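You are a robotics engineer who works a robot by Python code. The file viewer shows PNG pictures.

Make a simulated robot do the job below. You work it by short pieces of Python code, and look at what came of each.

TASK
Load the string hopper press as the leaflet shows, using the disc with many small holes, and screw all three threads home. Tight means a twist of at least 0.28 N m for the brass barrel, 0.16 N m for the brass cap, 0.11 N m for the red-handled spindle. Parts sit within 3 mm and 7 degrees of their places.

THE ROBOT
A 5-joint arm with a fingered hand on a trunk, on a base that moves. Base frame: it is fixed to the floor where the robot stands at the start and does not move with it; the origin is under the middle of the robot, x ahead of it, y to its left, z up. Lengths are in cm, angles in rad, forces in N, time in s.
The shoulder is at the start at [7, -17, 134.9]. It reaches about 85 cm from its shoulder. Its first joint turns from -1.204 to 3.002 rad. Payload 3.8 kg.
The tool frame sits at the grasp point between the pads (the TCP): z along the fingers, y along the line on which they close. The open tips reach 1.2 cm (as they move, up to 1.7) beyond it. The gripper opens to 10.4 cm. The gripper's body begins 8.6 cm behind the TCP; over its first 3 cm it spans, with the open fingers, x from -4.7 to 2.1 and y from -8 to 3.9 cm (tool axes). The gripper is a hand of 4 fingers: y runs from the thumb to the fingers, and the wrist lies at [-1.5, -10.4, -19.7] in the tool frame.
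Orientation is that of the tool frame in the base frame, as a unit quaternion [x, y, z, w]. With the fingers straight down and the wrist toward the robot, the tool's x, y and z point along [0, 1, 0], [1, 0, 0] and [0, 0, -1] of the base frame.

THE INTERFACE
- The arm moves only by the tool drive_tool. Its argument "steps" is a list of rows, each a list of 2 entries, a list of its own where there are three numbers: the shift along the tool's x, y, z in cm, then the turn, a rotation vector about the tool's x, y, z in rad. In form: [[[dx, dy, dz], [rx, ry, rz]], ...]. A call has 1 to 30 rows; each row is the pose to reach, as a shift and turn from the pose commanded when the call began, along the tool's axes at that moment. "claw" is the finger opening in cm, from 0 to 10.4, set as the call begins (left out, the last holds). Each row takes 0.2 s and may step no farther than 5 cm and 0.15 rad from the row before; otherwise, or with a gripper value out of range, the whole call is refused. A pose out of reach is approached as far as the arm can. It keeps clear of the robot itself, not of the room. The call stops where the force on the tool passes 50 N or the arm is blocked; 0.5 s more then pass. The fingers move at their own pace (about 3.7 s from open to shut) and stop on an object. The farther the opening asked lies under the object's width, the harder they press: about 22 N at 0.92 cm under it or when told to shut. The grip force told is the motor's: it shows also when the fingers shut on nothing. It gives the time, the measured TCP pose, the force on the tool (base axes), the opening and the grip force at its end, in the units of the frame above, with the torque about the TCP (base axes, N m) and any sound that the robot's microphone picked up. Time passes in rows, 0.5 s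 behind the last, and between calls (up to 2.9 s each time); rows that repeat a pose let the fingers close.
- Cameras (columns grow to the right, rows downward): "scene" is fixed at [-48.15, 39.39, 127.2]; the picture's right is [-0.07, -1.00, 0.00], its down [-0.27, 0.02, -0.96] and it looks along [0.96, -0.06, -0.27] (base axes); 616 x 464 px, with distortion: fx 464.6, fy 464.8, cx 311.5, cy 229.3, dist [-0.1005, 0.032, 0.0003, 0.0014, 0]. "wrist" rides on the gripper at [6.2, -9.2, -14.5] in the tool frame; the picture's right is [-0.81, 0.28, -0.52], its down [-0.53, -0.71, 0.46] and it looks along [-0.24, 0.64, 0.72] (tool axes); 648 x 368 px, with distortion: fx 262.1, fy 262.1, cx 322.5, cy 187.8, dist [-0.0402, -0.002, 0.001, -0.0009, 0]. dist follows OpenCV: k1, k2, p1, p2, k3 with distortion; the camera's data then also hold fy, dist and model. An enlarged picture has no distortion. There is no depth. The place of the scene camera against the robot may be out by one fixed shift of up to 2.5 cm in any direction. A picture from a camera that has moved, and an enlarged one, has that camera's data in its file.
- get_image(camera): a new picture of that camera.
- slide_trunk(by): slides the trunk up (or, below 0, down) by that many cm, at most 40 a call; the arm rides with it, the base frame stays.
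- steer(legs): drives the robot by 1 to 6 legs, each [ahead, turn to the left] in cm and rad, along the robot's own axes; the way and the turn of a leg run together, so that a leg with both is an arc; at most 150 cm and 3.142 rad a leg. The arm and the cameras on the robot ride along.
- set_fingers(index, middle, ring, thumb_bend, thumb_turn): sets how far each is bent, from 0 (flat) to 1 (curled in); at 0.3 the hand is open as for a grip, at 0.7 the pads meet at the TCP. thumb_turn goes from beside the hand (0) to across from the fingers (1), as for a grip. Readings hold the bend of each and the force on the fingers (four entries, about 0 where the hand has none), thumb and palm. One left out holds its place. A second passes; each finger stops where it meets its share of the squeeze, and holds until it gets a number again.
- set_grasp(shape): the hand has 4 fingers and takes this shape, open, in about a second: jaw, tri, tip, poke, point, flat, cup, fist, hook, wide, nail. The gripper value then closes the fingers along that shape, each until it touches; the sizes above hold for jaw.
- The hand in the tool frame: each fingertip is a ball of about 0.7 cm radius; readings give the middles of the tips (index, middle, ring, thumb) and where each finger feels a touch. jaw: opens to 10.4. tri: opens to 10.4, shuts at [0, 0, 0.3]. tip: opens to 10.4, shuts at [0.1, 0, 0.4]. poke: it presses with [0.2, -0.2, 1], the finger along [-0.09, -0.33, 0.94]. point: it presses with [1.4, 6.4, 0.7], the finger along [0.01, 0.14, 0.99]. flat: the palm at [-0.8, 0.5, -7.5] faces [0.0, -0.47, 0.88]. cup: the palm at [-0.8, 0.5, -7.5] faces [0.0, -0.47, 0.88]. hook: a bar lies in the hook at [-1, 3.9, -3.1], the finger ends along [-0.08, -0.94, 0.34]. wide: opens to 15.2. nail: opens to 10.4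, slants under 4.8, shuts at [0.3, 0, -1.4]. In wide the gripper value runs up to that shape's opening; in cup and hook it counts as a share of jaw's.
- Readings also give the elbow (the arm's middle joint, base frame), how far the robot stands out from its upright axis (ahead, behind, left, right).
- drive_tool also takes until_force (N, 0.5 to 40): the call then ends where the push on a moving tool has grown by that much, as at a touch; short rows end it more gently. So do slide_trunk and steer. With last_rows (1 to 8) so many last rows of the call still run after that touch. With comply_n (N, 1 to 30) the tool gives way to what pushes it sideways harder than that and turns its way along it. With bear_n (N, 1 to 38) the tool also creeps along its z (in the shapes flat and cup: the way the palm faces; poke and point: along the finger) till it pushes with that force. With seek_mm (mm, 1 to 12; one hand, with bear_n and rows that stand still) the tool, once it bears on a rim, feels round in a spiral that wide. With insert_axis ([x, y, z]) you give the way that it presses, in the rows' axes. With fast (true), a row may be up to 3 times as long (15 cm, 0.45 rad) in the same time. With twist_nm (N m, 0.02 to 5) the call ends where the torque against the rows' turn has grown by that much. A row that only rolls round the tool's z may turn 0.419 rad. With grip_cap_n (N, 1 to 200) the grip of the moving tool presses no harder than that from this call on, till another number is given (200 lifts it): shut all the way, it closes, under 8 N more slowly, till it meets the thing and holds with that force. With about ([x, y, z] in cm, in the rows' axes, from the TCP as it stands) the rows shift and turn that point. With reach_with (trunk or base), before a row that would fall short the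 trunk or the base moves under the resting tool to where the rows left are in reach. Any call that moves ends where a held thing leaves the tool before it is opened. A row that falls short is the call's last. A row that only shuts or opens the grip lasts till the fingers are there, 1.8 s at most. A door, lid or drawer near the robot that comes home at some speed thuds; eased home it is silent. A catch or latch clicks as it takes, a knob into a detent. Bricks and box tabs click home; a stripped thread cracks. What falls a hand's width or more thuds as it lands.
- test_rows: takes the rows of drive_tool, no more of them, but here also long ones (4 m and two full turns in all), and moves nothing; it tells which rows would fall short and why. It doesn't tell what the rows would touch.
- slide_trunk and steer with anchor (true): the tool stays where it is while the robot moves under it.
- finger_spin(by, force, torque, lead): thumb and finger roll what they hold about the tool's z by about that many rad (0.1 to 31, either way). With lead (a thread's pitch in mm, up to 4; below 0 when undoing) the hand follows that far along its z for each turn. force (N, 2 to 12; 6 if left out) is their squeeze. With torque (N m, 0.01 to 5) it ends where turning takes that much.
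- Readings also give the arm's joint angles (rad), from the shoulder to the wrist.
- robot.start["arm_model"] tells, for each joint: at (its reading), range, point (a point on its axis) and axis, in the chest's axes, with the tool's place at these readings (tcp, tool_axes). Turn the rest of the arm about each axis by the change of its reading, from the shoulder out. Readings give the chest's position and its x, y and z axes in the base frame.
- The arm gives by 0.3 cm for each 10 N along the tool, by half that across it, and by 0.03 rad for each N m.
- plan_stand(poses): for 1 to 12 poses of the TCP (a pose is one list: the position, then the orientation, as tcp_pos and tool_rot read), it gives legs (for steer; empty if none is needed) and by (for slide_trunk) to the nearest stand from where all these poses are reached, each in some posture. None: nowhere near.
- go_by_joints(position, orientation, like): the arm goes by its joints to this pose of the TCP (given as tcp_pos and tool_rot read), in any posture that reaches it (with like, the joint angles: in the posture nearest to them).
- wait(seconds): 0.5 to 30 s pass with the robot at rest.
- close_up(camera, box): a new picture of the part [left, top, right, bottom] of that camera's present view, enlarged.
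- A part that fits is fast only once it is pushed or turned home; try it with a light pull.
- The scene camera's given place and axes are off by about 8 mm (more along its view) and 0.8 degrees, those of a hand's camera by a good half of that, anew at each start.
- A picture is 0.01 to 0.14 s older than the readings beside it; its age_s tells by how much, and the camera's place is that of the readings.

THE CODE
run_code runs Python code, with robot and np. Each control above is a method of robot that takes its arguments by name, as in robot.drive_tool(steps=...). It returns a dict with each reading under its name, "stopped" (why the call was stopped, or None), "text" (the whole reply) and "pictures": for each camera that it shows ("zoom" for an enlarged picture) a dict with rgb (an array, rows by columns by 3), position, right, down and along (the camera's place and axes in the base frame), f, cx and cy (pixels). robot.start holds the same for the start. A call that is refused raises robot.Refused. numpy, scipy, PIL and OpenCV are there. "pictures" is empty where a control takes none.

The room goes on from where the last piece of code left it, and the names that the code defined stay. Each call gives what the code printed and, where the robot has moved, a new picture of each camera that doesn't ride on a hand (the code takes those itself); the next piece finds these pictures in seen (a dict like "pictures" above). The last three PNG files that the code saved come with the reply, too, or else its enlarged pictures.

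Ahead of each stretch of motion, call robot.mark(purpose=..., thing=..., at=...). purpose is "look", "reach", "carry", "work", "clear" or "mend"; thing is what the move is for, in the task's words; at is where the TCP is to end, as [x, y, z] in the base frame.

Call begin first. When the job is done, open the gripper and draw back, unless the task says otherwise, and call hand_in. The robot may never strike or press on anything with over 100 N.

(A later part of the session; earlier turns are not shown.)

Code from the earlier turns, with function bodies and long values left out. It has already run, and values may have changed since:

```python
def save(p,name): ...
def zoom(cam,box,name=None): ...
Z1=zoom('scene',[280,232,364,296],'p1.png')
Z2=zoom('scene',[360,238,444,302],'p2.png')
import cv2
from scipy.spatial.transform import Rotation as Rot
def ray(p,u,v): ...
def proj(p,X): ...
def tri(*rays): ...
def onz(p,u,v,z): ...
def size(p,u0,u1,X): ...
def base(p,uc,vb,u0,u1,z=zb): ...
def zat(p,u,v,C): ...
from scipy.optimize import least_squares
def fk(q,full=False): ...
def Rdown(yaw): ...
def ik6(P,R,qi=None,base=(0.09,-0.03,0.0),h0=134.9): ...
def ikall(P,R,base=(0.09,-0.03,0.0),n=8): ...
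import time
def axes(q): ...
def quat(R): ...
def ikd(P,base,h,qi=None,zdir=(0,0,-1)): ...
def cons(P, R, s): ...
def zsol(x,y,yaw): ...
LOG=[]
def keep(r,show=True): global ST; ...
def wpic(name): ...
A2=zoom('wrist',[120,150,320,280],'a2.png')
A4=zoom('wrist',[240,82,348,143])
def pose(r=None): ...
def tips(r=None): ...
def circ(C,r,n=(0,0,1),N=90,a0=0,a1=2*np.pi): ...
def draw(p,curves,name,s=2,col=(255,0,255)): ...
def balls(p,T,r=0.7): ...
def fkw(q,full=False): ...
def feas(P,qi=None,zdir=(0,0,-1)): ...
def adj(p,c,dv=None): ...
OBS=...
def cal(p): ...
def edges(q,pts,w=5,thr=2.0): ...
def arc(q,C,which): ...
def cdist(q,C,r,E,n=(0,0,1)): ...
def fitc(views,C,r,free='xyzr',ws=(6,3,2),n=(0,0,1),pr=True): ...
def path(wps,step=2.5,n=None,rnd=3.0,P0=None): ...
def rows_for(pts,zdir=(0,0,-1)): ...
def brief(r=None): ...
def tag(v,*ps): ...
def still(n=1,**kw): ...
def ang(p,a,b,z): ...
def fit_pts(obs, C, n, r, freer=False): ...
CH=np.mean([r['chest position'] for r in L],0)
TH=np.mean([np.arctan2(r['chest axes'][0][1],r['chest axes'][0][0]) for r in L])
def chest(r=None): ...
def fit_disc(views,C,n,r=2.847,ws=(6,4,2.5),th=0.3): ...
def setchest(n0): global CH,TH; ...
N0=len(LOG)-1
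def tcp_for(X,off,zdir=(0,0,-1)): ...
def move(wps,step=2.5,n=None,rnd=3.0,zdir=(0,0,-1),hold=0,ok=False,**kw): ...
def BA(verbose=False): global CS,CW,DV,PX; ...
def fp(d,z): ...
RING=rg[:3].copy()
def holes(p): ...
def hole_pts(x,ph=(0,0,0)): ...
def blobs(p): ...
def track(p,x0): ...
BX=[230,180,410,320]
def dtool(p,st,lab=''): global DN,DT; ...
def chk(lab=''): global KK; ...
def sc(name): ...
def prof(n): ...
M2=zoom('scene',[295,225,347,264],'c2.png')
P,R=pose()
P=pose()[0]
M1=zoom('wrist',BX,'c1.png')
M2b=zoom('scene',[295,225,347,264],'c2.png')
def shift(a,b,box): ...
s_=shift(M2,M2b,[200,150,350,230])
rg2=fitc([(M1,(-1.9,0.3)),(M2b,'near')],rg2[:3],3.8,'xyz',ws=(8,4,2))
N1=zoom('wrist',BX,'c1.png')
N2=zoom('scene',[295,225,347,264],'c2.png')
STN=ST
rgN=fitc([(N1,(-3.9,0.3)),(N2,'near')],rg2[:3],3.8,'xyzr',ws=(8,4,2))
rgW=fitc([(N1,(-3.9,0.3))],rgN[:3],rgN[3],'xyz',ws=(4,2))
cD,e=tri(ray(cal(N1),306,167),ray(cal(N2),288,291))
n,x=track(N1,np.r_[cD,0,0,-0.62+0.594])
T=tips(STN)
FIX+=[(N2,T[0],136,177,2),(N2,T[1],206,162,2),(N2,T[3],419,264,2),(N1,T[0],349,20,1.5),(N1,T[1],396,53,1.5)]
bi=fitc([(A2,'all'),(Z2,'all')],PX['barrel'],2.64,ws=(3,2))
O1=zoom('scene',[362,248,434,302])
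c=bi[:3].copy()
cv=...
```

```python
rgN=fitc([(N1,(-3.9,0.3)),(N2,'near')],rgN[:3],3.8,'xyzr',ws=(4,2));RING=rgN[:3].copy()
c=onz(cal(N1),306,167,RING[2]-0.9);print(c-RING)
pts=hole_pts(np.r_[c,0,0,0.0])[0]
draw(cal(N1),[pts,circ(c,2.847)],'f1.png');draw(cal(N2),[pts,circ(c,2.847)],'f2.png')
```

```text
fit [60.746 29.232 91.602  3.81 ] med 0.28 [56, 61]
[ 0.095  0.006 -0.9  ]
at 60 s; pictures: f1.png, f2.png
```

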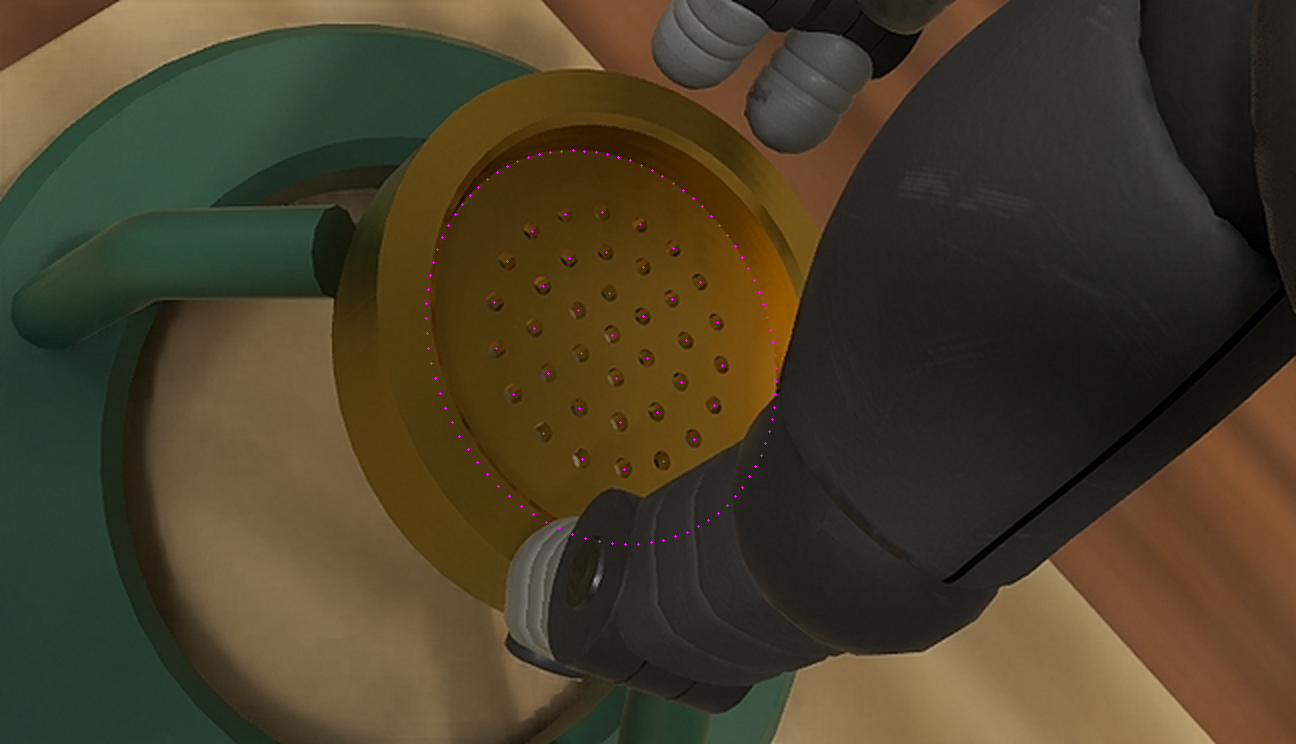

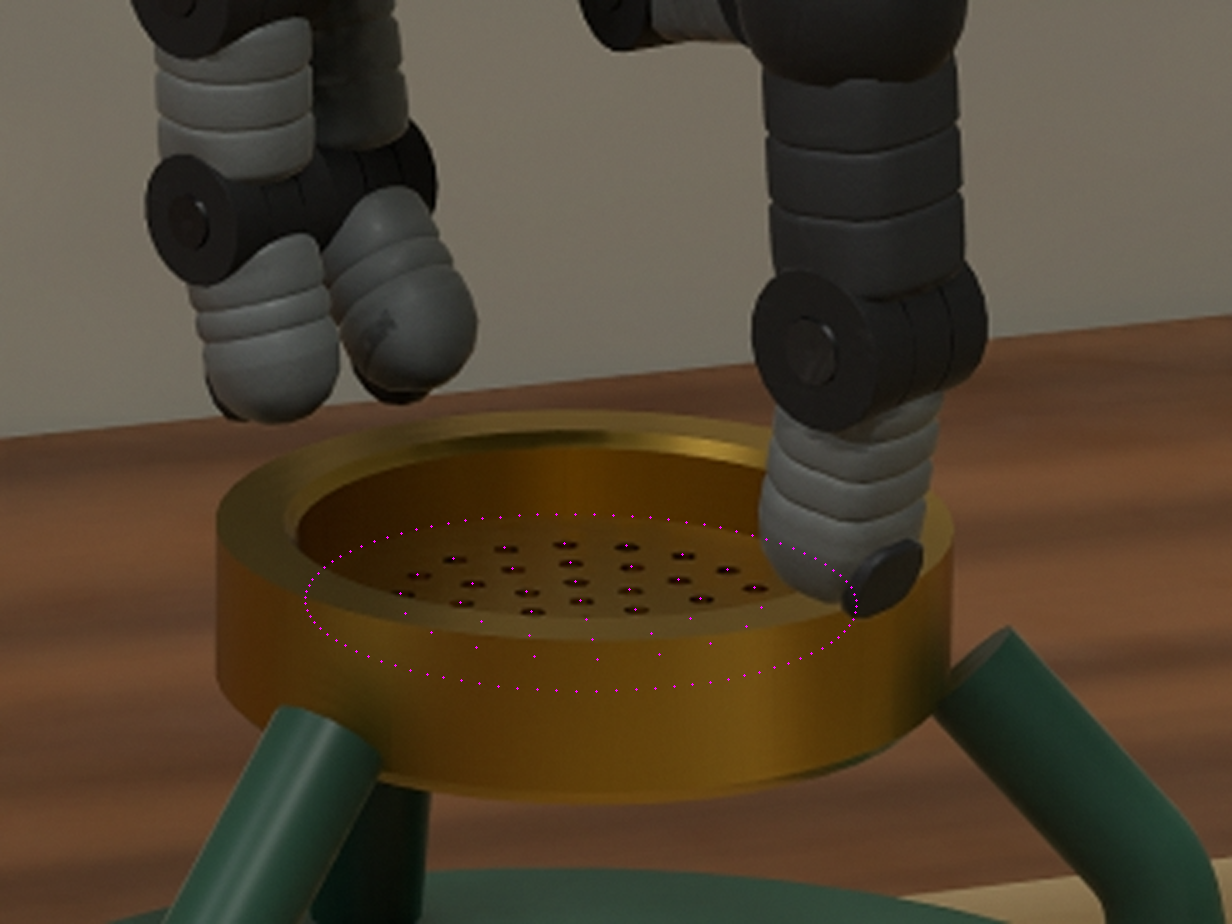

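```python
OBS['discin']=[(N1,306,167),(N2,290.3,300.7)];BA()
bi=fitc([(A2,'all'),(Z2,'all')],PX['barrel'],2.64,ws=(3,2));BAR=bi[:3].copy()
rgN=fitc([(N1,(-3.9,0.3)),(N2,'near')],rgN[:3],3.8,'xyzr',ws=(4,2));RING=rgN[:3].copy()
def prof(n): 
    t=np.arange(1,n+1)/n; return 0.35*t+0.65*(3*t*t-2*t**3)
robot.mark(purpose='reach',thing='brass barrel',at=[BAR[0],BAR[1],90.6])
P=pose()[0]
r=move([[P[0]-1,P[1]-1.5,96],[BAR[0],BAR[1],96],[BAR[0],BAR[1],92.2]],n=11,rnd=2.2,claw=7.6,grip_cap_n=200)
Q1=zoom('wrist',BX,'c1.png');Q2=zoom('scene',[362,225,434,279],'c2.png');STQ=ST
b=fitc([(Q1,(-3.6,0.2)),(Q2,'all')],BAR,2.64,'xyz',ws=(5,3,2));P,R=pose();print(R.T@(b[:3]-P))
draw(cal(Q1),[circ(b[:3],b[3])],'c1.png',s=1.5)
```

```text
CW [ 0.002 -0.002 -0.009 -0.324  0.242  0.038] [0.003 0.003 0.002 0.085 0.073 0.095]
CS [-0.005  0.009 -0.004 -0.159 -0.462  1.524] [0.002 0.003 0.002 0.318 0.269 0.197] -0.04925332122160182
knob [54.246  4.902 86.223] [0.135 0.068 0.082]
hole [59.618  6.573 86.161] [0.155 0.078 0.097]
cFR [40.604 -3.215 83.11 ] [0.124 0.084 0.067]
cBR [77.194  6.79  83.114] [0.214 0.114 0.069]
cFL [31.068 31.46  83.099] [0.115 0.071 0.065]
cBL [67.681 41.397 83.106] [0.201 0.087 0.068]
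lf1 [52.355 46.573 83.187] [0.167 0.082 0.097]
lf2 [55.82  49.125 90.663] [0.172 0.087 0.093]
disc [40.901 17.96  84.504] [0.097 0.042 0.045]
dough [49.632 21.051 88.628] [0.108 0.049 0.077]
ring [60.753 29.227 91.589] [0.116 0.047 0.079]
barrel [49.617 12.357 92.275] [0.105 0.051 0.076]
disc3 [42.414 15.378 84.198] [0.141 0.049 0.091]
discin [60.857 29.232 90.681] [0.123 0.046 0.079]
fit [49.699 12.317 92.261  2.643] med 0.26 [70, 68]
fit [60.746 29.231 91.602  3.803] med 0.22 [56, 61]
would fall short: row 8, 9 (row 8: the arm can't take that pose from this posture; short by 1.0 cm and 0.017 rad; the last pose is in reach with the trunk moved by 5.0 cm; with reach_with the robot looks for a place from which the rows are in reach)
fingertips at the last pose, as now bent (base frame): [[53.2, 14.4, 91.9], [53.8, 12.7, 91.9], [50.1, 9.5, 98.0], [46.1, 10.6, 92.0]]
Traceback (most recent call last):
  File "code66", line 8, in <module>
    r=move([[P[0]-1,P[1]-1.5,96],[BAR[0],BAR[1],96],[BAR[0],BAR[1],92.2]],n=11,rnd=2.2,claw=7.6,grip_cap_n=200)
  File "code42", line 4, in move
    if not t.startswith('every row'): print(t);raise RuntimeError('short')
                                               ^^^^^^^^^^^^^^^^^^^^^^^^^^^
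RuntimeError: short
at 60 s; pictures: scene
```

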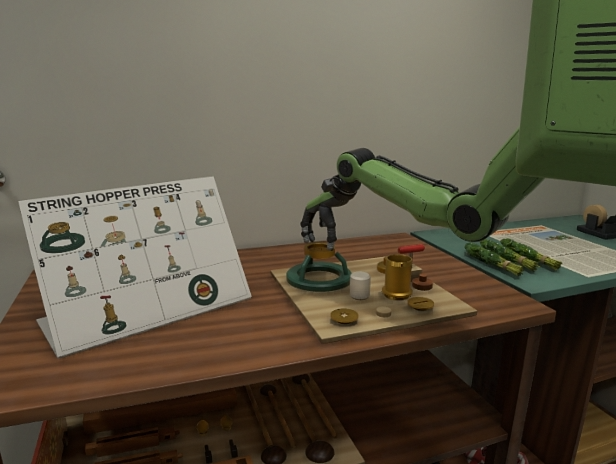

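```python
import ast
def tr_tips(row):
    t=robot.test_rows(steps=[row])['text'];return np.array(ast.literal_eval(t.split('(base frame):')[-1].strip().split('\n')[0]))
def cmdpose():
    a=tr_tips([[0,0,0],[0,0,0]]);x=(tr_tips([[300,0,0],[0,0,0]])-a).mean(0)/300;y=(tr_tips([[0,300,0],[0,0,0]])-a).mean(0)/300
    u_,s_,vt=np.linalg.svd(np.stack([x,y,np.cross(x,y)],1));R=u_@vt
    return (a-np.array(ST['fingertips'])@R.T).mean(0),R
t0=time.time();Pc,Rc=cmdpose();P,R=pose();print(time.time()-t0,Pc,P,Rot.from_matrix(Rc@R.T).as_rotvec(),fkw(ST['joint angles'])[0],Rot.from_matrix(fkw(ST['joint angles'])[1]@R.T).as_rotvec())
print(CH,TH);setchest(N0);print(CH,TH)
for r in LOG[N0:]:
    P,R=pose(r);P2,R2=fkw(r['joint angles']);print(r['clock'],P,P2-P,Rot.from_matrix(R2@R.T).as_rotvec(),r['chest position'])
```

```text
Traceback (most recent call last):
  File "code67", line 8, in <module>
    t0=time.time();Pc,Rc=cmdpose();P,R=pose();print(time.time()-t0,Pc,P,Rot.from_matrix(Rc@R.T).as_rotvec(),fkw(ST['joint angles'])[0],Rot.from_matrix(fkw(ST['joint angles'])[1]@R.T).as_rotvec())
                         ~~~~~~~^^
  File "code67", line 5, in cmdpose
    a=tr_tips([[0,0,0],[0,0,0]]);x=(tr_tips([[300,0,0],[0,0,0]])-a).mean(0)/300;y=(tr_tips([[0,300,0],[0,0,0]])-a).mean(0)/300
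                                    ~~~~~~~^^^^^^^^^^^^^^^^^^^^^
  File "code67", line 3, in tr_tips
    t=robot.test_rows(steps=[row])['text'];return np.array(ast.literal_eval(t.split('(base frame):')[-1].strip().split('\n')[0]))
      ~~~~~~~~~~~~~~~^^^^^^^^^^^^^
Refused: 300 is not a number from -150 to 150
at 60 s; pictures: scene
```

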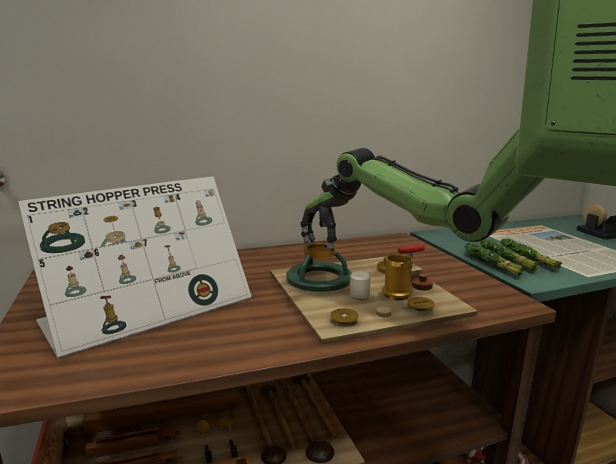

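```python
def cmdpose():
    a=tr_tips([[0,0,0],[0,0,0]]);x=(tr_tips([[60,0,0],[0,0,0]])-a).mean(0)/60;y=(tr_tips([[0,60,0],[0,0,0]])-a).mean(0)/60
    u_,s_,vt=np.linalg.svd(np.stack([x,y,np.cross(x,y)],1));R=u_@vt
    return (a-np.array(ST['fingertips'])@R.T).mean(0),R
t0=time.time();Pc,Rc=cmdpose();P,R=pose();print(time.time()-t0,Pc,P,Rot.from_matrix(Rc@R.T).as_rotvec(),fkw(ST['joint angles'])[0],Rot.from_matrix(fkw(ST['joint angles'])[1]@R.T).as_rotvec())
print(CH,TH);setchest(N0);print(CH,TH)
for r in LOG[N0:]:
    P,R=pose(r);P2,R2=fkw(r['joint angles']);print(r['clock'],P,P2-P,Rot.from_matrix(R2@R.T).as_rotvec(),r['chest position'])
```

```text
1.318434238433838 [60.707 29.124 93.12 ] [60.72 29.27 92.93] [0.003 0.003 0.008] [60.583 29.025 93.083] [ 0.002 -0.002  0.002]
[ -0.9   -1.02 134.95] 0.7920449329988821
[ -0.884  -0.8   134.902] 0.7919689214677968
31.9 [35.03 14.27 85.41] [ 0.067  0.011 -0.112] [ 0.002 -0.001 -0.002] [-0.9, -1.02, 134.95]
32.5 [35.17 14.31 85.63] [-0.079 -0.041 -0.01 ] [ 0.003 -0.002 -0.002] [-0.88, -0.79, 134.9]
33.6 [35.18 14.33 85.65] [-0.048 -0.018  0.007] [ 0.003 -0.002 -0.002] [-0.89, -0.79, 134.9]
35.4 [39.92  9.87 86.03] [-0.128  0.04  -0.043] [-0.001  0.001  0.001] [-0.9, -0.79, 134.9]
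36.5 [39.42  9.84 84.51] [-0.136  0.044 -0.179] [-0.     0.001  0.   ] [-0.9, -0.79, 134.9]
37.9 [38.36 11.33 84.29] [-0.102 -0.011  0.052] [-0.002 -0.002 -0.001] [-0.88, -0.81, 134.9]
38.8 [38.58 10.89 84.75] [-0.018  0.053  0.007] [ 0.003 -0.001  0.   ] [-0.89, -0.8, 134.9]
39.6 [38.87 10.72 84.78] [-0.032 -0.009  0.02 ] [ 0.001 -0.002  0.   ] [-0.89, -0.8, 134.9]
40.9 [38.51 12.03 84.67] [-0.075  0.035  0.059] [ 0.001  0.    -0.002] [-0.89, -0.79, 134.9]
43.6 [40.46 17.35 85.27] [-0.042  0.027  0.023] [0. 0. 0.] [-0.87, -0.78, 134.9]
45.0 [41.1  17.4  84.52] [-0.085  0.005  0.006] [-0.001  0.002 -0.001] [-0.88, -0.79, 134.9]
46.3 [41.1  17.4  84.52] [-0.023 -0.055  0.007] [-0.003  0.    -0.   ] [-0.88, -0.79, 134.9]
47.4 [40.86 17.56 84.47] [-0.096  0.075  0.069] [-0.001 -0.001 -0.002] [-0.89, -0.79, 134.9]
48.5 [40.87 17.58 84.46] [-0.177  0.102  0.041] [-0.     0.001 -0.002] [-0.88, -0.79, 134.9]
49.4 [40.82 17.64 85.15] [-0.094 -0.096 -0.017] [-0.002 -0.     0.   ] [-0.88, -0.79, 134.9]
50.4 [40.83 17.63 85.12] [-0.114 -0.098 -0.025] [-0.003  0.    -0.   ] [-0.88, -0.79, 134.9]
51.3 [40.76 17.52 84.48] [-0.077  0.067 -0.006] [-0.001 -0.    -0.001] [-0.88, -0.79, 134.9]
52.2 [40.76 17.52 84.49] [-0.104  0.038 -0.036] [-0.002  0.001 -0.001] [-0.88, -0.79, 134.9]
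53.0 [40.76 17.51 84.98] [-0.071  0.084  0.041] [ 0.002 -0.002 -0.002] [-0.88, -0.79, 134.9]
53.5 [40.77 17.53 84.99] [-0.108  0.036  0.01 ] [ 0.    -0.    -0.002] [-0.88, -0.79, 134.9]
54.0 [40.77 17.54 84.99] [-0.108  0.026  0.01 ] [ 0.    -0.    -0.002] [-0.88, -0.79, 134.9]
54.5 [40.77 17.54 84.99] [-0.108  0.026  0.01 ] [ 0.    -0.    -0.002] [-0.88, -0.79, 134.9]
58.6 [61.1  29.24 93.25] [-0.107 -0.134 -0.039] [-0.002  0.001 -0.001] [-0.88, -0.79, 134.9]
59.2 [60.85 29.2  93.06] [-0.176 -0.08  -0.091] [-0.    -0.001  0.   ] [-0.88, -0.79, 134.9]
60.2 [60.72 29.27 92.93] [-0.119 -0.03   0.105] [ 0.002 -0.002  0.001] [-0.87, -0.79, 134.9]
at 60 s; pictures: scene
```

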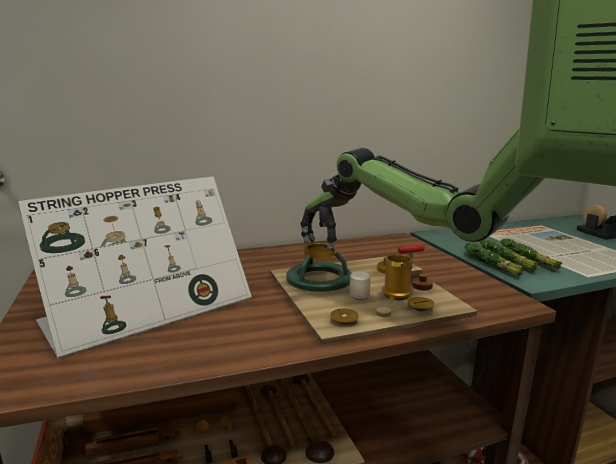

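```python
def rows_for(pts,zdir=(0,0,-1),cp=None):
    P0,Rc=cp or cmdpose();q=np.array(ST['joint angles']);rows=[];qs=[]
    z1=np.array(zdir,float);z1/=np.linalg.norm(z1)
    for i,P in enumerate(pts):
        t=(i+1)/len(pts);z=Rc[:,2]*(1-t)+z1*t;z/=np.linalg.norm(z)
        q,R,e=feas(P,q,z);assert e<0.05,(P,e,q);qs.append(q)
        rows.append([(Rc.T@(P-P0)).tolist(),Rot.from_matrix(Rc.T@R).as_rotvec().tolist()])
    return rows,np.array(qs)
def move(wps,step=2.5,n=None,rnd=3.0,zdir=(0,0,-1),hold=0,ok=False,rel=False,**kw):
    cp=cmdpose()
    if rel: wps=[cp[0]+np.array(w) for w in wps]
    for k in (1,1.3,1.7):
        pts=path(wps,step/k,n and min(30-hold,int(np.ceil(n*k))),rnd,cp[0])
        rows,qs=rows_for(pts,zdir,cp);rows+=[rows[-1]]*hold
        t=robot.test_rows(steps=rows)['text']
        if t.startswith('every row') and np.linalg.norm(np.diff(np.r_[[cp[0]],pts],axis=0),axis=1).max()<4.95: break
    else: print(t,qs);raise RuntimeError('short')
    r=keep(robot.drive_tool(steps=rows,**kw),False);print(len(rows),'rows');brief()
    if not ok and (r['stopped'] or 'out of reach' in r['text']): raise RuntimeError('stopped')
    return r
P=pose()[0]
r=move([[P[0]-1,P[1]-1.5,95.5],[BAR[0],BAR[1],95.5],[BAR[0],BAR[1],92.2]],n=11,rnd=2.0,claw=7.6,grip_cap_n=200)
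Q1=zoom('wrist',BX,'c1.png');Q2=zoom('scene',[362,225,434,279],'c2.png');STQ=ST
b=fitc([(Q1,(-3.6,0.2)),(Q2,'all')],BAR,2.64,'xyz',ws=(5,3,2));P,R=pose();print(R.T@(b[:3]-P))
draw(cal(Q1),[circ(b[:3],b[3])],'c1.png',s=1.5)
```

```text
11 rows
t 62.9 stopped None P [50.01 12.14 93.1 ] z [ 0.024  0.01  -1.   ] yaw 0.367 F [-1.3, -1.8, 14.5] T [0.09, -0.58, -0.01]
grip_width: 7.82 | grasp_force: 0.1 | shape: tri | bend: [0.4, 0.43, 0.95, 0.39, 0.99] | finger forces: [0.6, 13.5, 0.0, 0.0, 0.0, 0.0] | fingertips: [[0.85, 4.49, 0.39], [-0.94, 4.28, 0.2], [-2.48, -0.67, -5.53], [0.03, -4.65, 0.25]] | touch: [[0.97, 4.43, 0.86], [-0.79, 4.28, 1.01], -, -] | joint angles: [-0.066, 0.33, 0.0, 2.114, 0.0, -1.447, 0.548] | joints allow a turn about the tool's z of: [0.0, 0.0]
fit [49.682 12.233 92.268  2.64 ] med 0.83 [13, 35]
[ 0.204 -0.295  0.825]
at 63 s; pictures: scene, c2.png, c1.png
```

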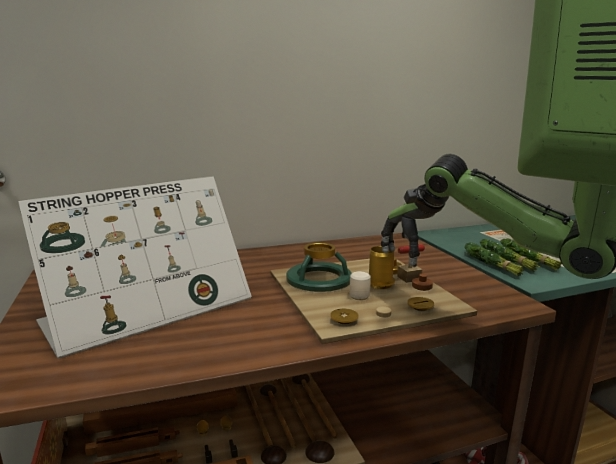

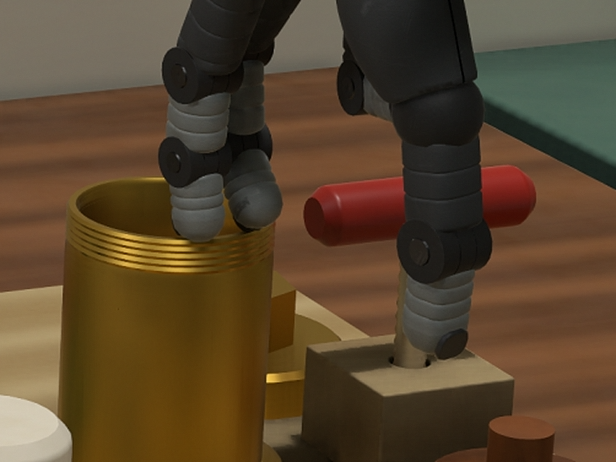

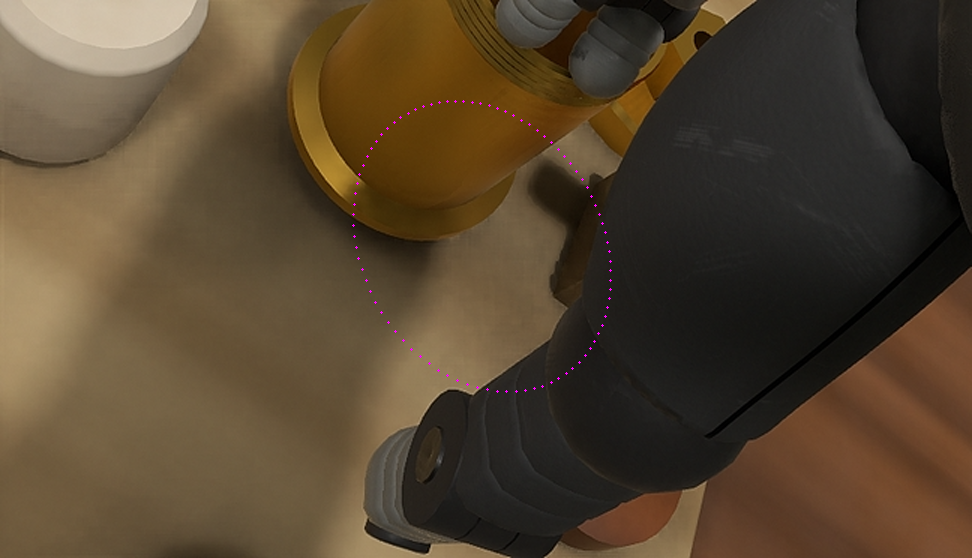

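```python
Q3=zoom('scene',[345,235,425,295],'c0.png')
c=onz(cal(Q2),172,208,92.26);print(c)
b=fitc([(Q2,(-1.4,1.2)),(Q3,(-1.4,1.2)),(Q2,(-2.9,-1.4))],c,2.643,'xy',ws=(6,3,2))
fl=fitc([(Q1,(-1.5,1.5))],[b[0],b[1],84.2],3.52,'xy',ws=(14,6,3))
robot.mark(purpose='mend',thing='brass barrel',at=[b[0],b[1],94.5])
P=pose()[0]
r=move([[P[0]-0.2,P[1],95],[b[0],b[1],94.6]],n=6,rnd=1.0)
Q1=zoom('wrist',BX,'c1.png');Q2=zoom('scene',[345,222,425,282],'c2.png');STQ=ST
b=fitc([(Q1,(-3.6,0.2)),(Q2,'all')],b[:3],2.643,'xyz',ws=(8,4,2));P,R=pose();print(R.T@(b[:3]-P))
draw(cal(Q1),[circ(b[:3],b[3])],'c1.png',s=1.5);draw(cal(Q2),[circ(b[:3],b[3])],'c2.png',s=1.5)
```

```text
[56.124 14.759 92.26 ]
fit [56.194 14.776 92.26   2.643] med 0.45 [55, 58, 70]
fit [56.546 14.891 84.2    3.52 ] med 0.33 [53]
6 rows
t 64.5 stopped None P [56.21 14.69 94.62] z [ 0.002 -0.001 -1.   ] yaw 0.277 F [0.5, 0.0, 0.3] T [0.0, -0.01, 0.0]
grip_width: 7.97 | grasp_force: 0.0 | shape: tri | bend: [0.41, 0.41, 0.95, 0.39, 0.99] | finger forces: [0.0, 0.0, 0.1, 0.0, 0.1, 0.1] | fingertips: [[0.84, 4.47, 0.44], [-0.8, 4.44, 0.39], [-2.48, -0.67, -5.53], [0.03, -4.65, 0.25]] | joint angles: [0.155, 0.33, 0.0, 1.915, 0.0, -1.511, 0.56] | joints allow a turn about the tool's z of: [0.0, 0.0]
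fit [56.313 14.862 92.218  2.643] med 0.31 [70, 53]
[0.142 0.143 2.402]
at 64 s; pictures: scene, c0.png, c1.png, c2.png
```

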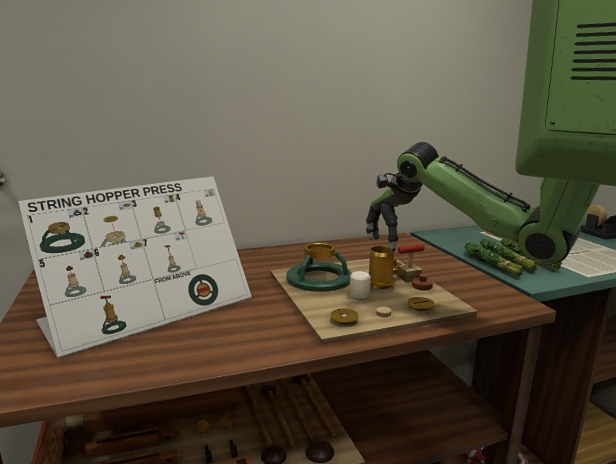

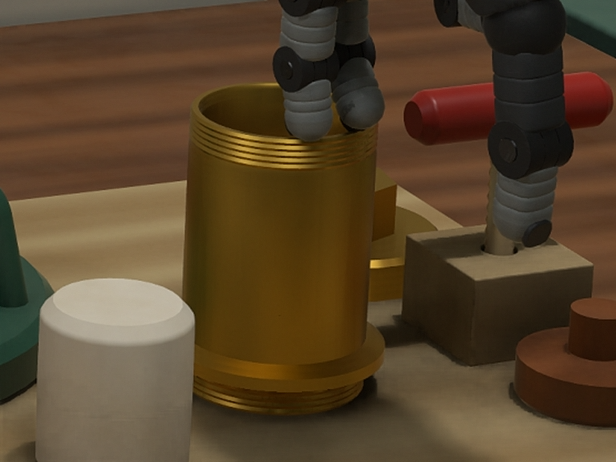

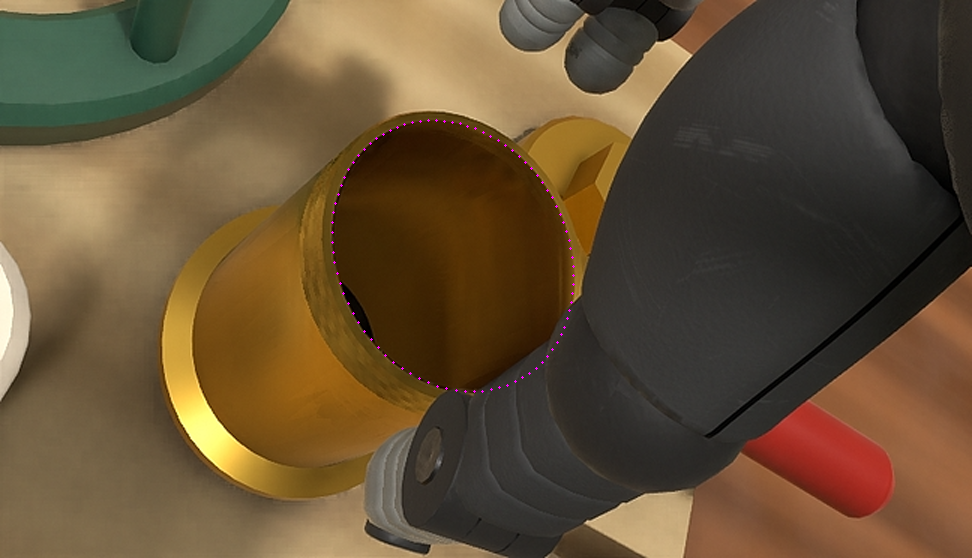

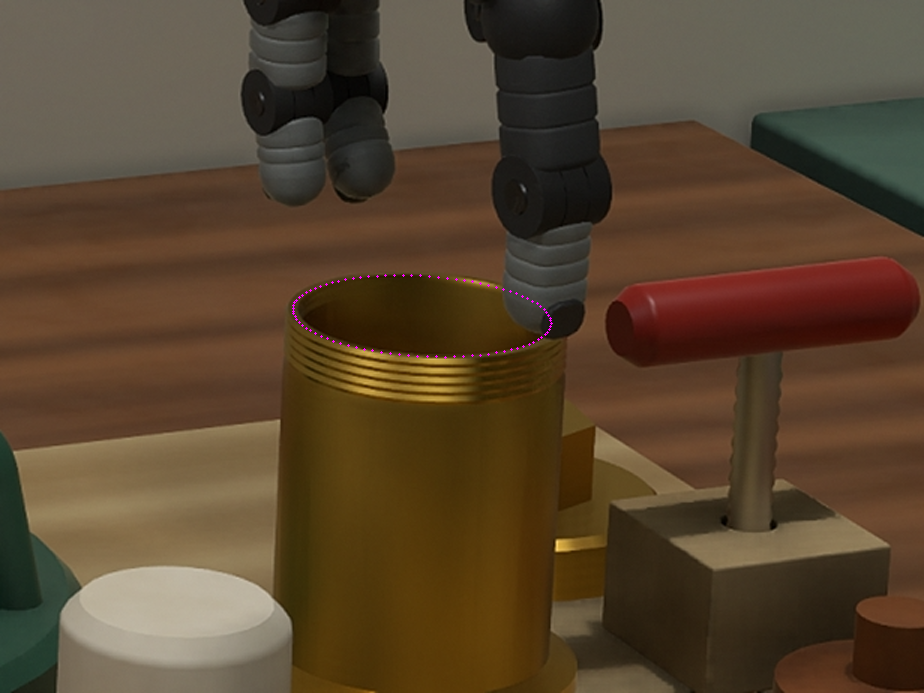

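```python
BAR=b[:3].copy()
Pt,q=tcp_for([BAR[0],BAR[1],90.5],np.array([0.05,0.0,0]))
robot.mark(purpose='reach',thing='brass barrel',at=Pt.tolist())
r=move([Pt],n=5,claw=6.9)
def barrel(lab,C,sbox,show=True):
    global Q1,Q2
    Q1=zoom('wrist',[240,165,420,305]);Q2=zoom('scene',sbox)
    b=fitc([(Q1,(-3.2,0.2)),(Q2,(-2.2,0.2))],C,2.643,'xyz',ws=(6,4,2),pr=False);P,R=pose();print('>>',lab,b[:3],'tool',R.T@(b[:3]-P))
    if show: draw(cal(Q1),[circ(b[:3],b[3])],'c1.png',s=1.5);draw(cal(Q2),[circ(b[:3],b[3])],'c2.png',s=1.5)
    return b[:3]
b=barrel('open',BAR,[345,222,425,282])
r=still(3,claw=0,grip_cap_n=18)
b=barrel('grip',b,[345,222,425,282])
```

```text
5 rows
t 66.0 stopped None P [56.45 14.8  90.55] z [-0.002  0.001 -1.   ] yaw 0.308 F [-0.2, 0.6, 0.1] T [0.02, 0.02, -0.02]
grip_width: 6.95 | grasp_force: 0.0 | shape: tri | bend: [0.44, 0.44, 0.95, 0.43, 0.99] | finger forces: [0.0, 0.1, 0.0, 0.1, 0.1, 0.0] | fingertips: [[0.79, 4.07, 0.4], [-0.83, 4.13, 0.42], [-2.57, -0.69, -5.63], [0.02, -4.21, 0.29]] | joint angles: [0.119, 0.314, 0.0, 1.812, 0.0, -1.365, 0.539] | joints allow a turn about the tool's z of: [0.0, 0.0]
>> open [56.466 14.841 92.147] tool [ 0.037  0.026 -1.596]
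t 68.4 stopped None P [56.5  14.75 90.59] z [-0.002  0.001 -1.   ] yaw 0.308 F [1.2, -1.4, -0.2] T [-0.01, -0.03, -0.03]
mean force: [0.63, 0.13, 0.1] | grip_width: 4.77 | grasp_force: 17.5 | shape: tri | bend: [0.51, 0.52, 1.0, 0.52, 1.0] | finger forces: [8.6, 9.2, 0.0, 0.1, 17.6, 0.0] | fingertips: [[0.79, 3.11, 0.46], [-0.92, 3.1, 0.38], [-2.51, -0.54, -6.52], [0.06, -3.39, 0.27]] | touch: [[0.84, 2.71, 0.42], [-0.79, 2.67, 0.43], -, [0.0, -2.84, 0.27]] | joint angles: [0.119, 0.316, 0.0, 1.813, 0.0, -1.367, 0.539] | joints allow a turn about the tool's z of: [0.0, 0.0]
>> grip [56.433 14.857 92.145] tool [ 0.125 -0.033 -1.554]
at 68 s; pictures: scene, c1.png, c2.png
```

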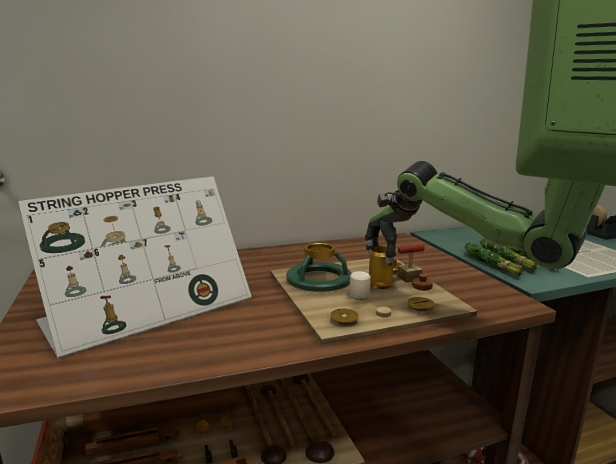

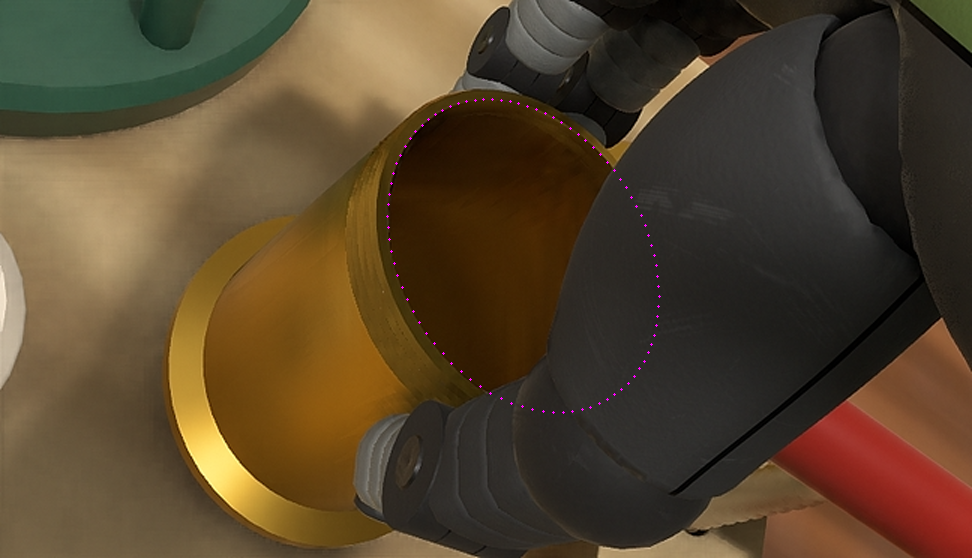

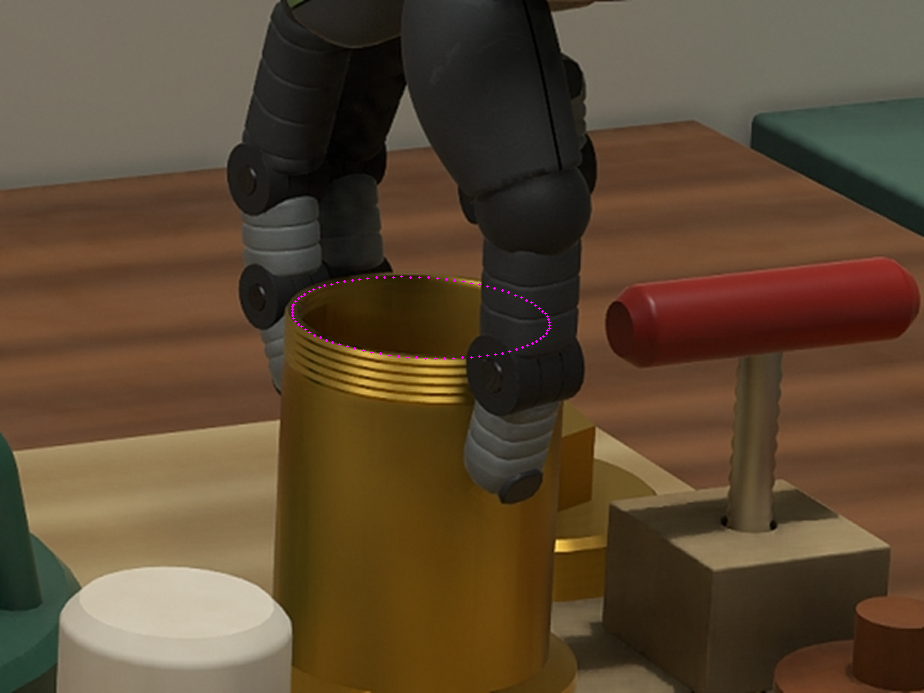

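```python
fl=fitc([(Q1,(-1.4,1.0)),(Q3,(-0.6,1.4))],[b[0],b[1],84.05],3.52,'xyzr',ws=(6,3,2));print(fl[:3]-b)
P,R=pose();BT=R.T@(b-P)
Pt,q=tcp_for([RING[0],RING[1],P[2]+(91.6-83.15)+0.7],np.r_[BT[:2],0]);print(Pt,q)
robot.mark(purpose='carry',thing='brass barrel',at=[Pt[0],Pt[1],Pt[2]-1.0])
r=move([[0,0,1.5]],rel=True,n=3)
b=barrel('lift',pose()[0]+pose()[1]@BT,[345,222,425,282],False);P,R=pose()
assert np.linalg.norm(R.T@(b-P)-BT)<0.35 and ST['finger forces'][4]>12
r=move([[P[0]+0.3,P[1]+1,Pt[2]+1.3],[Pt[0],Pt[1],Pt[2]+1.3],Pt],n=14,rnd=4)
b=barrel('over',pose()[0]+pose()[1]@BT,[280,190,360,260])
Q4=zoom('wrist',[225,195,375,325],'c3.png')
```

```text
fit [56.615 14.761 84.181  3.615] med 0.26 [68, 69]
[ 0.182 -0.097 -7.963]
[60.842 29.144 99.74 ] [ 0.58   0.132  0.     1.493  0.    -1.44   0.184]
3 rows
t 69.4 stopped None P [56.3  14.82 91.96] z [-0.001 -0.002 -1.   ] yaw 0.297 F [1.3, 0.3, -5.0] T [0.0, 0.03, -0.04]
grip_width: 4.74 | grasp_force: 17.7 | shape: tri | bend: [0.51, 0.51, 1.0, 0.52, 1.0] | finger forces: [8.6, 8.8, 0.0, 0.1, 17.5, 0.0] | fingertips: [[0.79, 3.11, 0.46], [-0.92, 3.1, 0.38], [-2.46, -0.37, -6.62], [0.06, -3.39, 0.27]] | touch: [[0.85, 2.79, 0.38], [-0.75, 2.69, 0.38], -, [0.15, -2.92, 0.35]] | joint angles: [0.134, 0.319, 0.0, 1.85, 0.0, -1.421, 0.545] | joints allow a turn about the tool's z of: [0.0, 0.0]
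>> lift [56.218 15.022 93.666] tool [ 0.215 -0.022 -1.706]
14 rows
t 72.6 stopped None P [60.84 29.21 99.65] z [-0.004  0.002 -1.   ] yaw 0.574 F [-0.3, -0.4, -4.8] T [0.01, -0.01, 0.01]
grip_width: 4.69 | grasp_force: 17.8 | shape: tri | bend: [0.51, 0.52, 1.0, 0.55, 1.0] | finger forces: [9.2, 9.1, 0.1, 0.1, 17.5, 0.0] | fingertips: [[0.75, 3.08, 0.43], [-0.92, 3.1, 0.38], [-2.46, -0.37, -6.62], [0.04, -3.47, 0.28]] | touch: [[0.72, 2.79, 0.36], [-0.71, 2.78, 0.39], -, [0.16, -3.03, 0.3]] | joint angles: [0.578, 0.129, 0.0, 1.497, 0.0, -1.442, 0.185] | joints allow a turn about the tool's z of: [0.0, 0.0]
>> over [ 60.52   29.362 101.399] tool [ 0.307 -0.19  -1.748]
at 73 s; pictures: scene, c1.png, c2.png, c3.png
```

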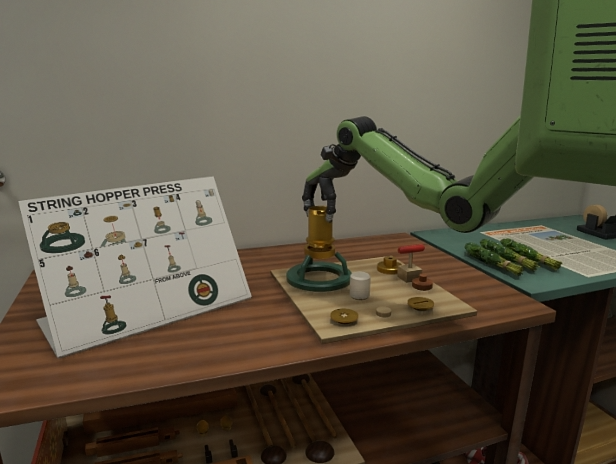

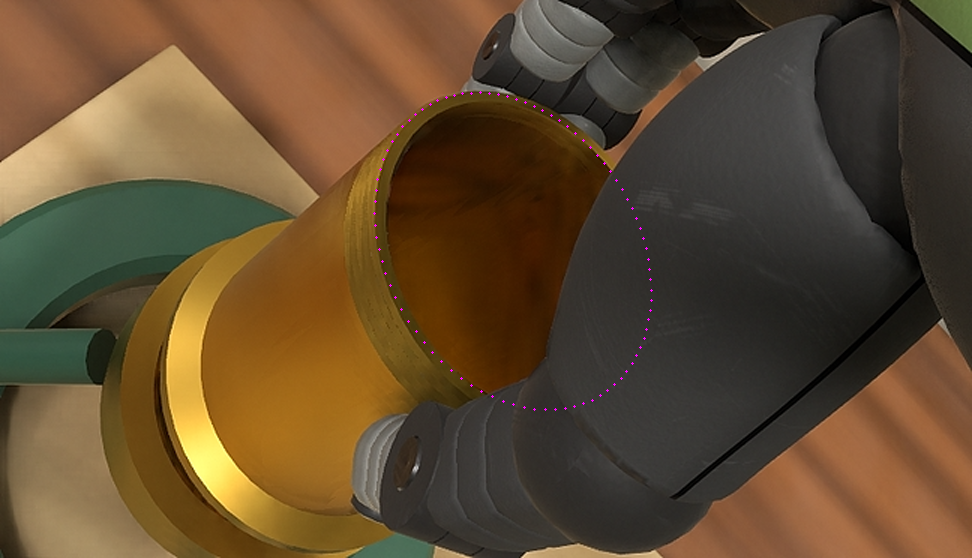

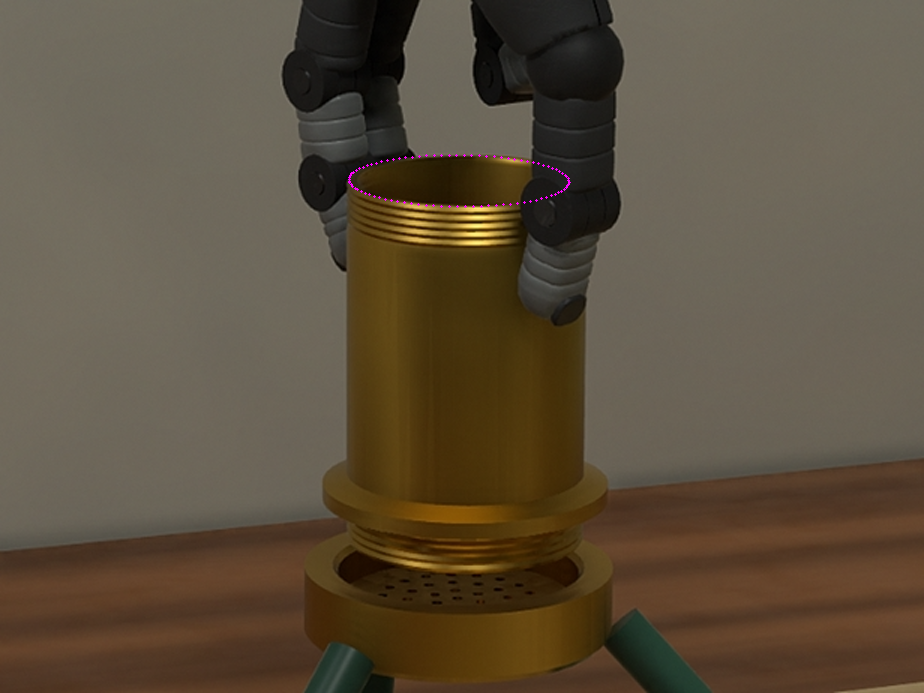

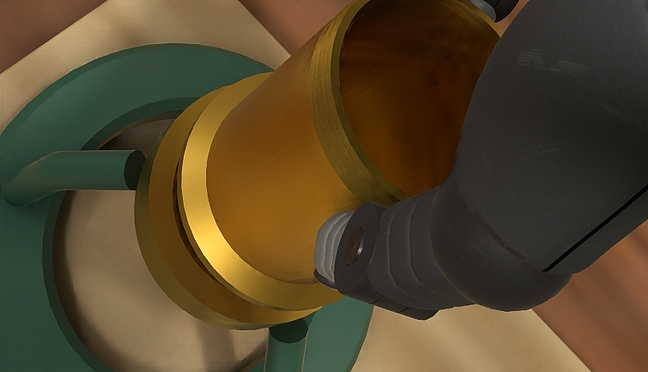

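```python
Q5=zoom('scene',[295,225,347,264])
def fit_flat(obs,C,r,free='xyz'):
    x=np.r_[C,r].astype(float);idx=['xyzr'.index(c) for c in free]
    def f(y):
        z=x.copy();z[idx]=y
        return np.concatenate([cdist(cal(p),z[:3],z[3],np.array(E,float)) for p,E in obs])
    s=least_squares(f,x[idx],loss='soft_l1',diff_step=1e-5);x[idx]=s.x;return x
f0=fit_flat([(Q4,[(198,120),(184,155),(183,190),(200,240),(235,282),(280,305)]),(Q2,np.array([(323,484),(345,503),(400,517),(470,521),(540,516),(590,502),(607,486)])/1.5)],[60.8,29.2,93.7],3.55,'xyzr');print(f0)
fl=fitc([(Q4,(-1.4,1.0)),(Q5,(-1.4,1.4))],f0[:3],f0[3],'xyzr',ws=(3,2))
rg2=fitc([(Q4,(-1.2,1.0)),(Q5,'near')],RING,3.8,'xyzr',ws=(5,3,2));print(fl[:3]-rg2[:3])
cv=[circ(fl[:3],fl[3]),circ(rg2[:3],rg2[3])]
draw(cal(Q4),cv,'f1.png');draw(cal(Q5),cv,'f2.png')
```

```text
[60.703 29.136 93.838  3.538]
fit [60.603 29.127 93.831  3.522] med 0.22 [68, 67]
fit [60.679 29.244 91.624  3.807] med 0.24 [69, 70]
[-0.077 -0.118  2.207]
at 73 s; pictures: f1.png, f2.png
```

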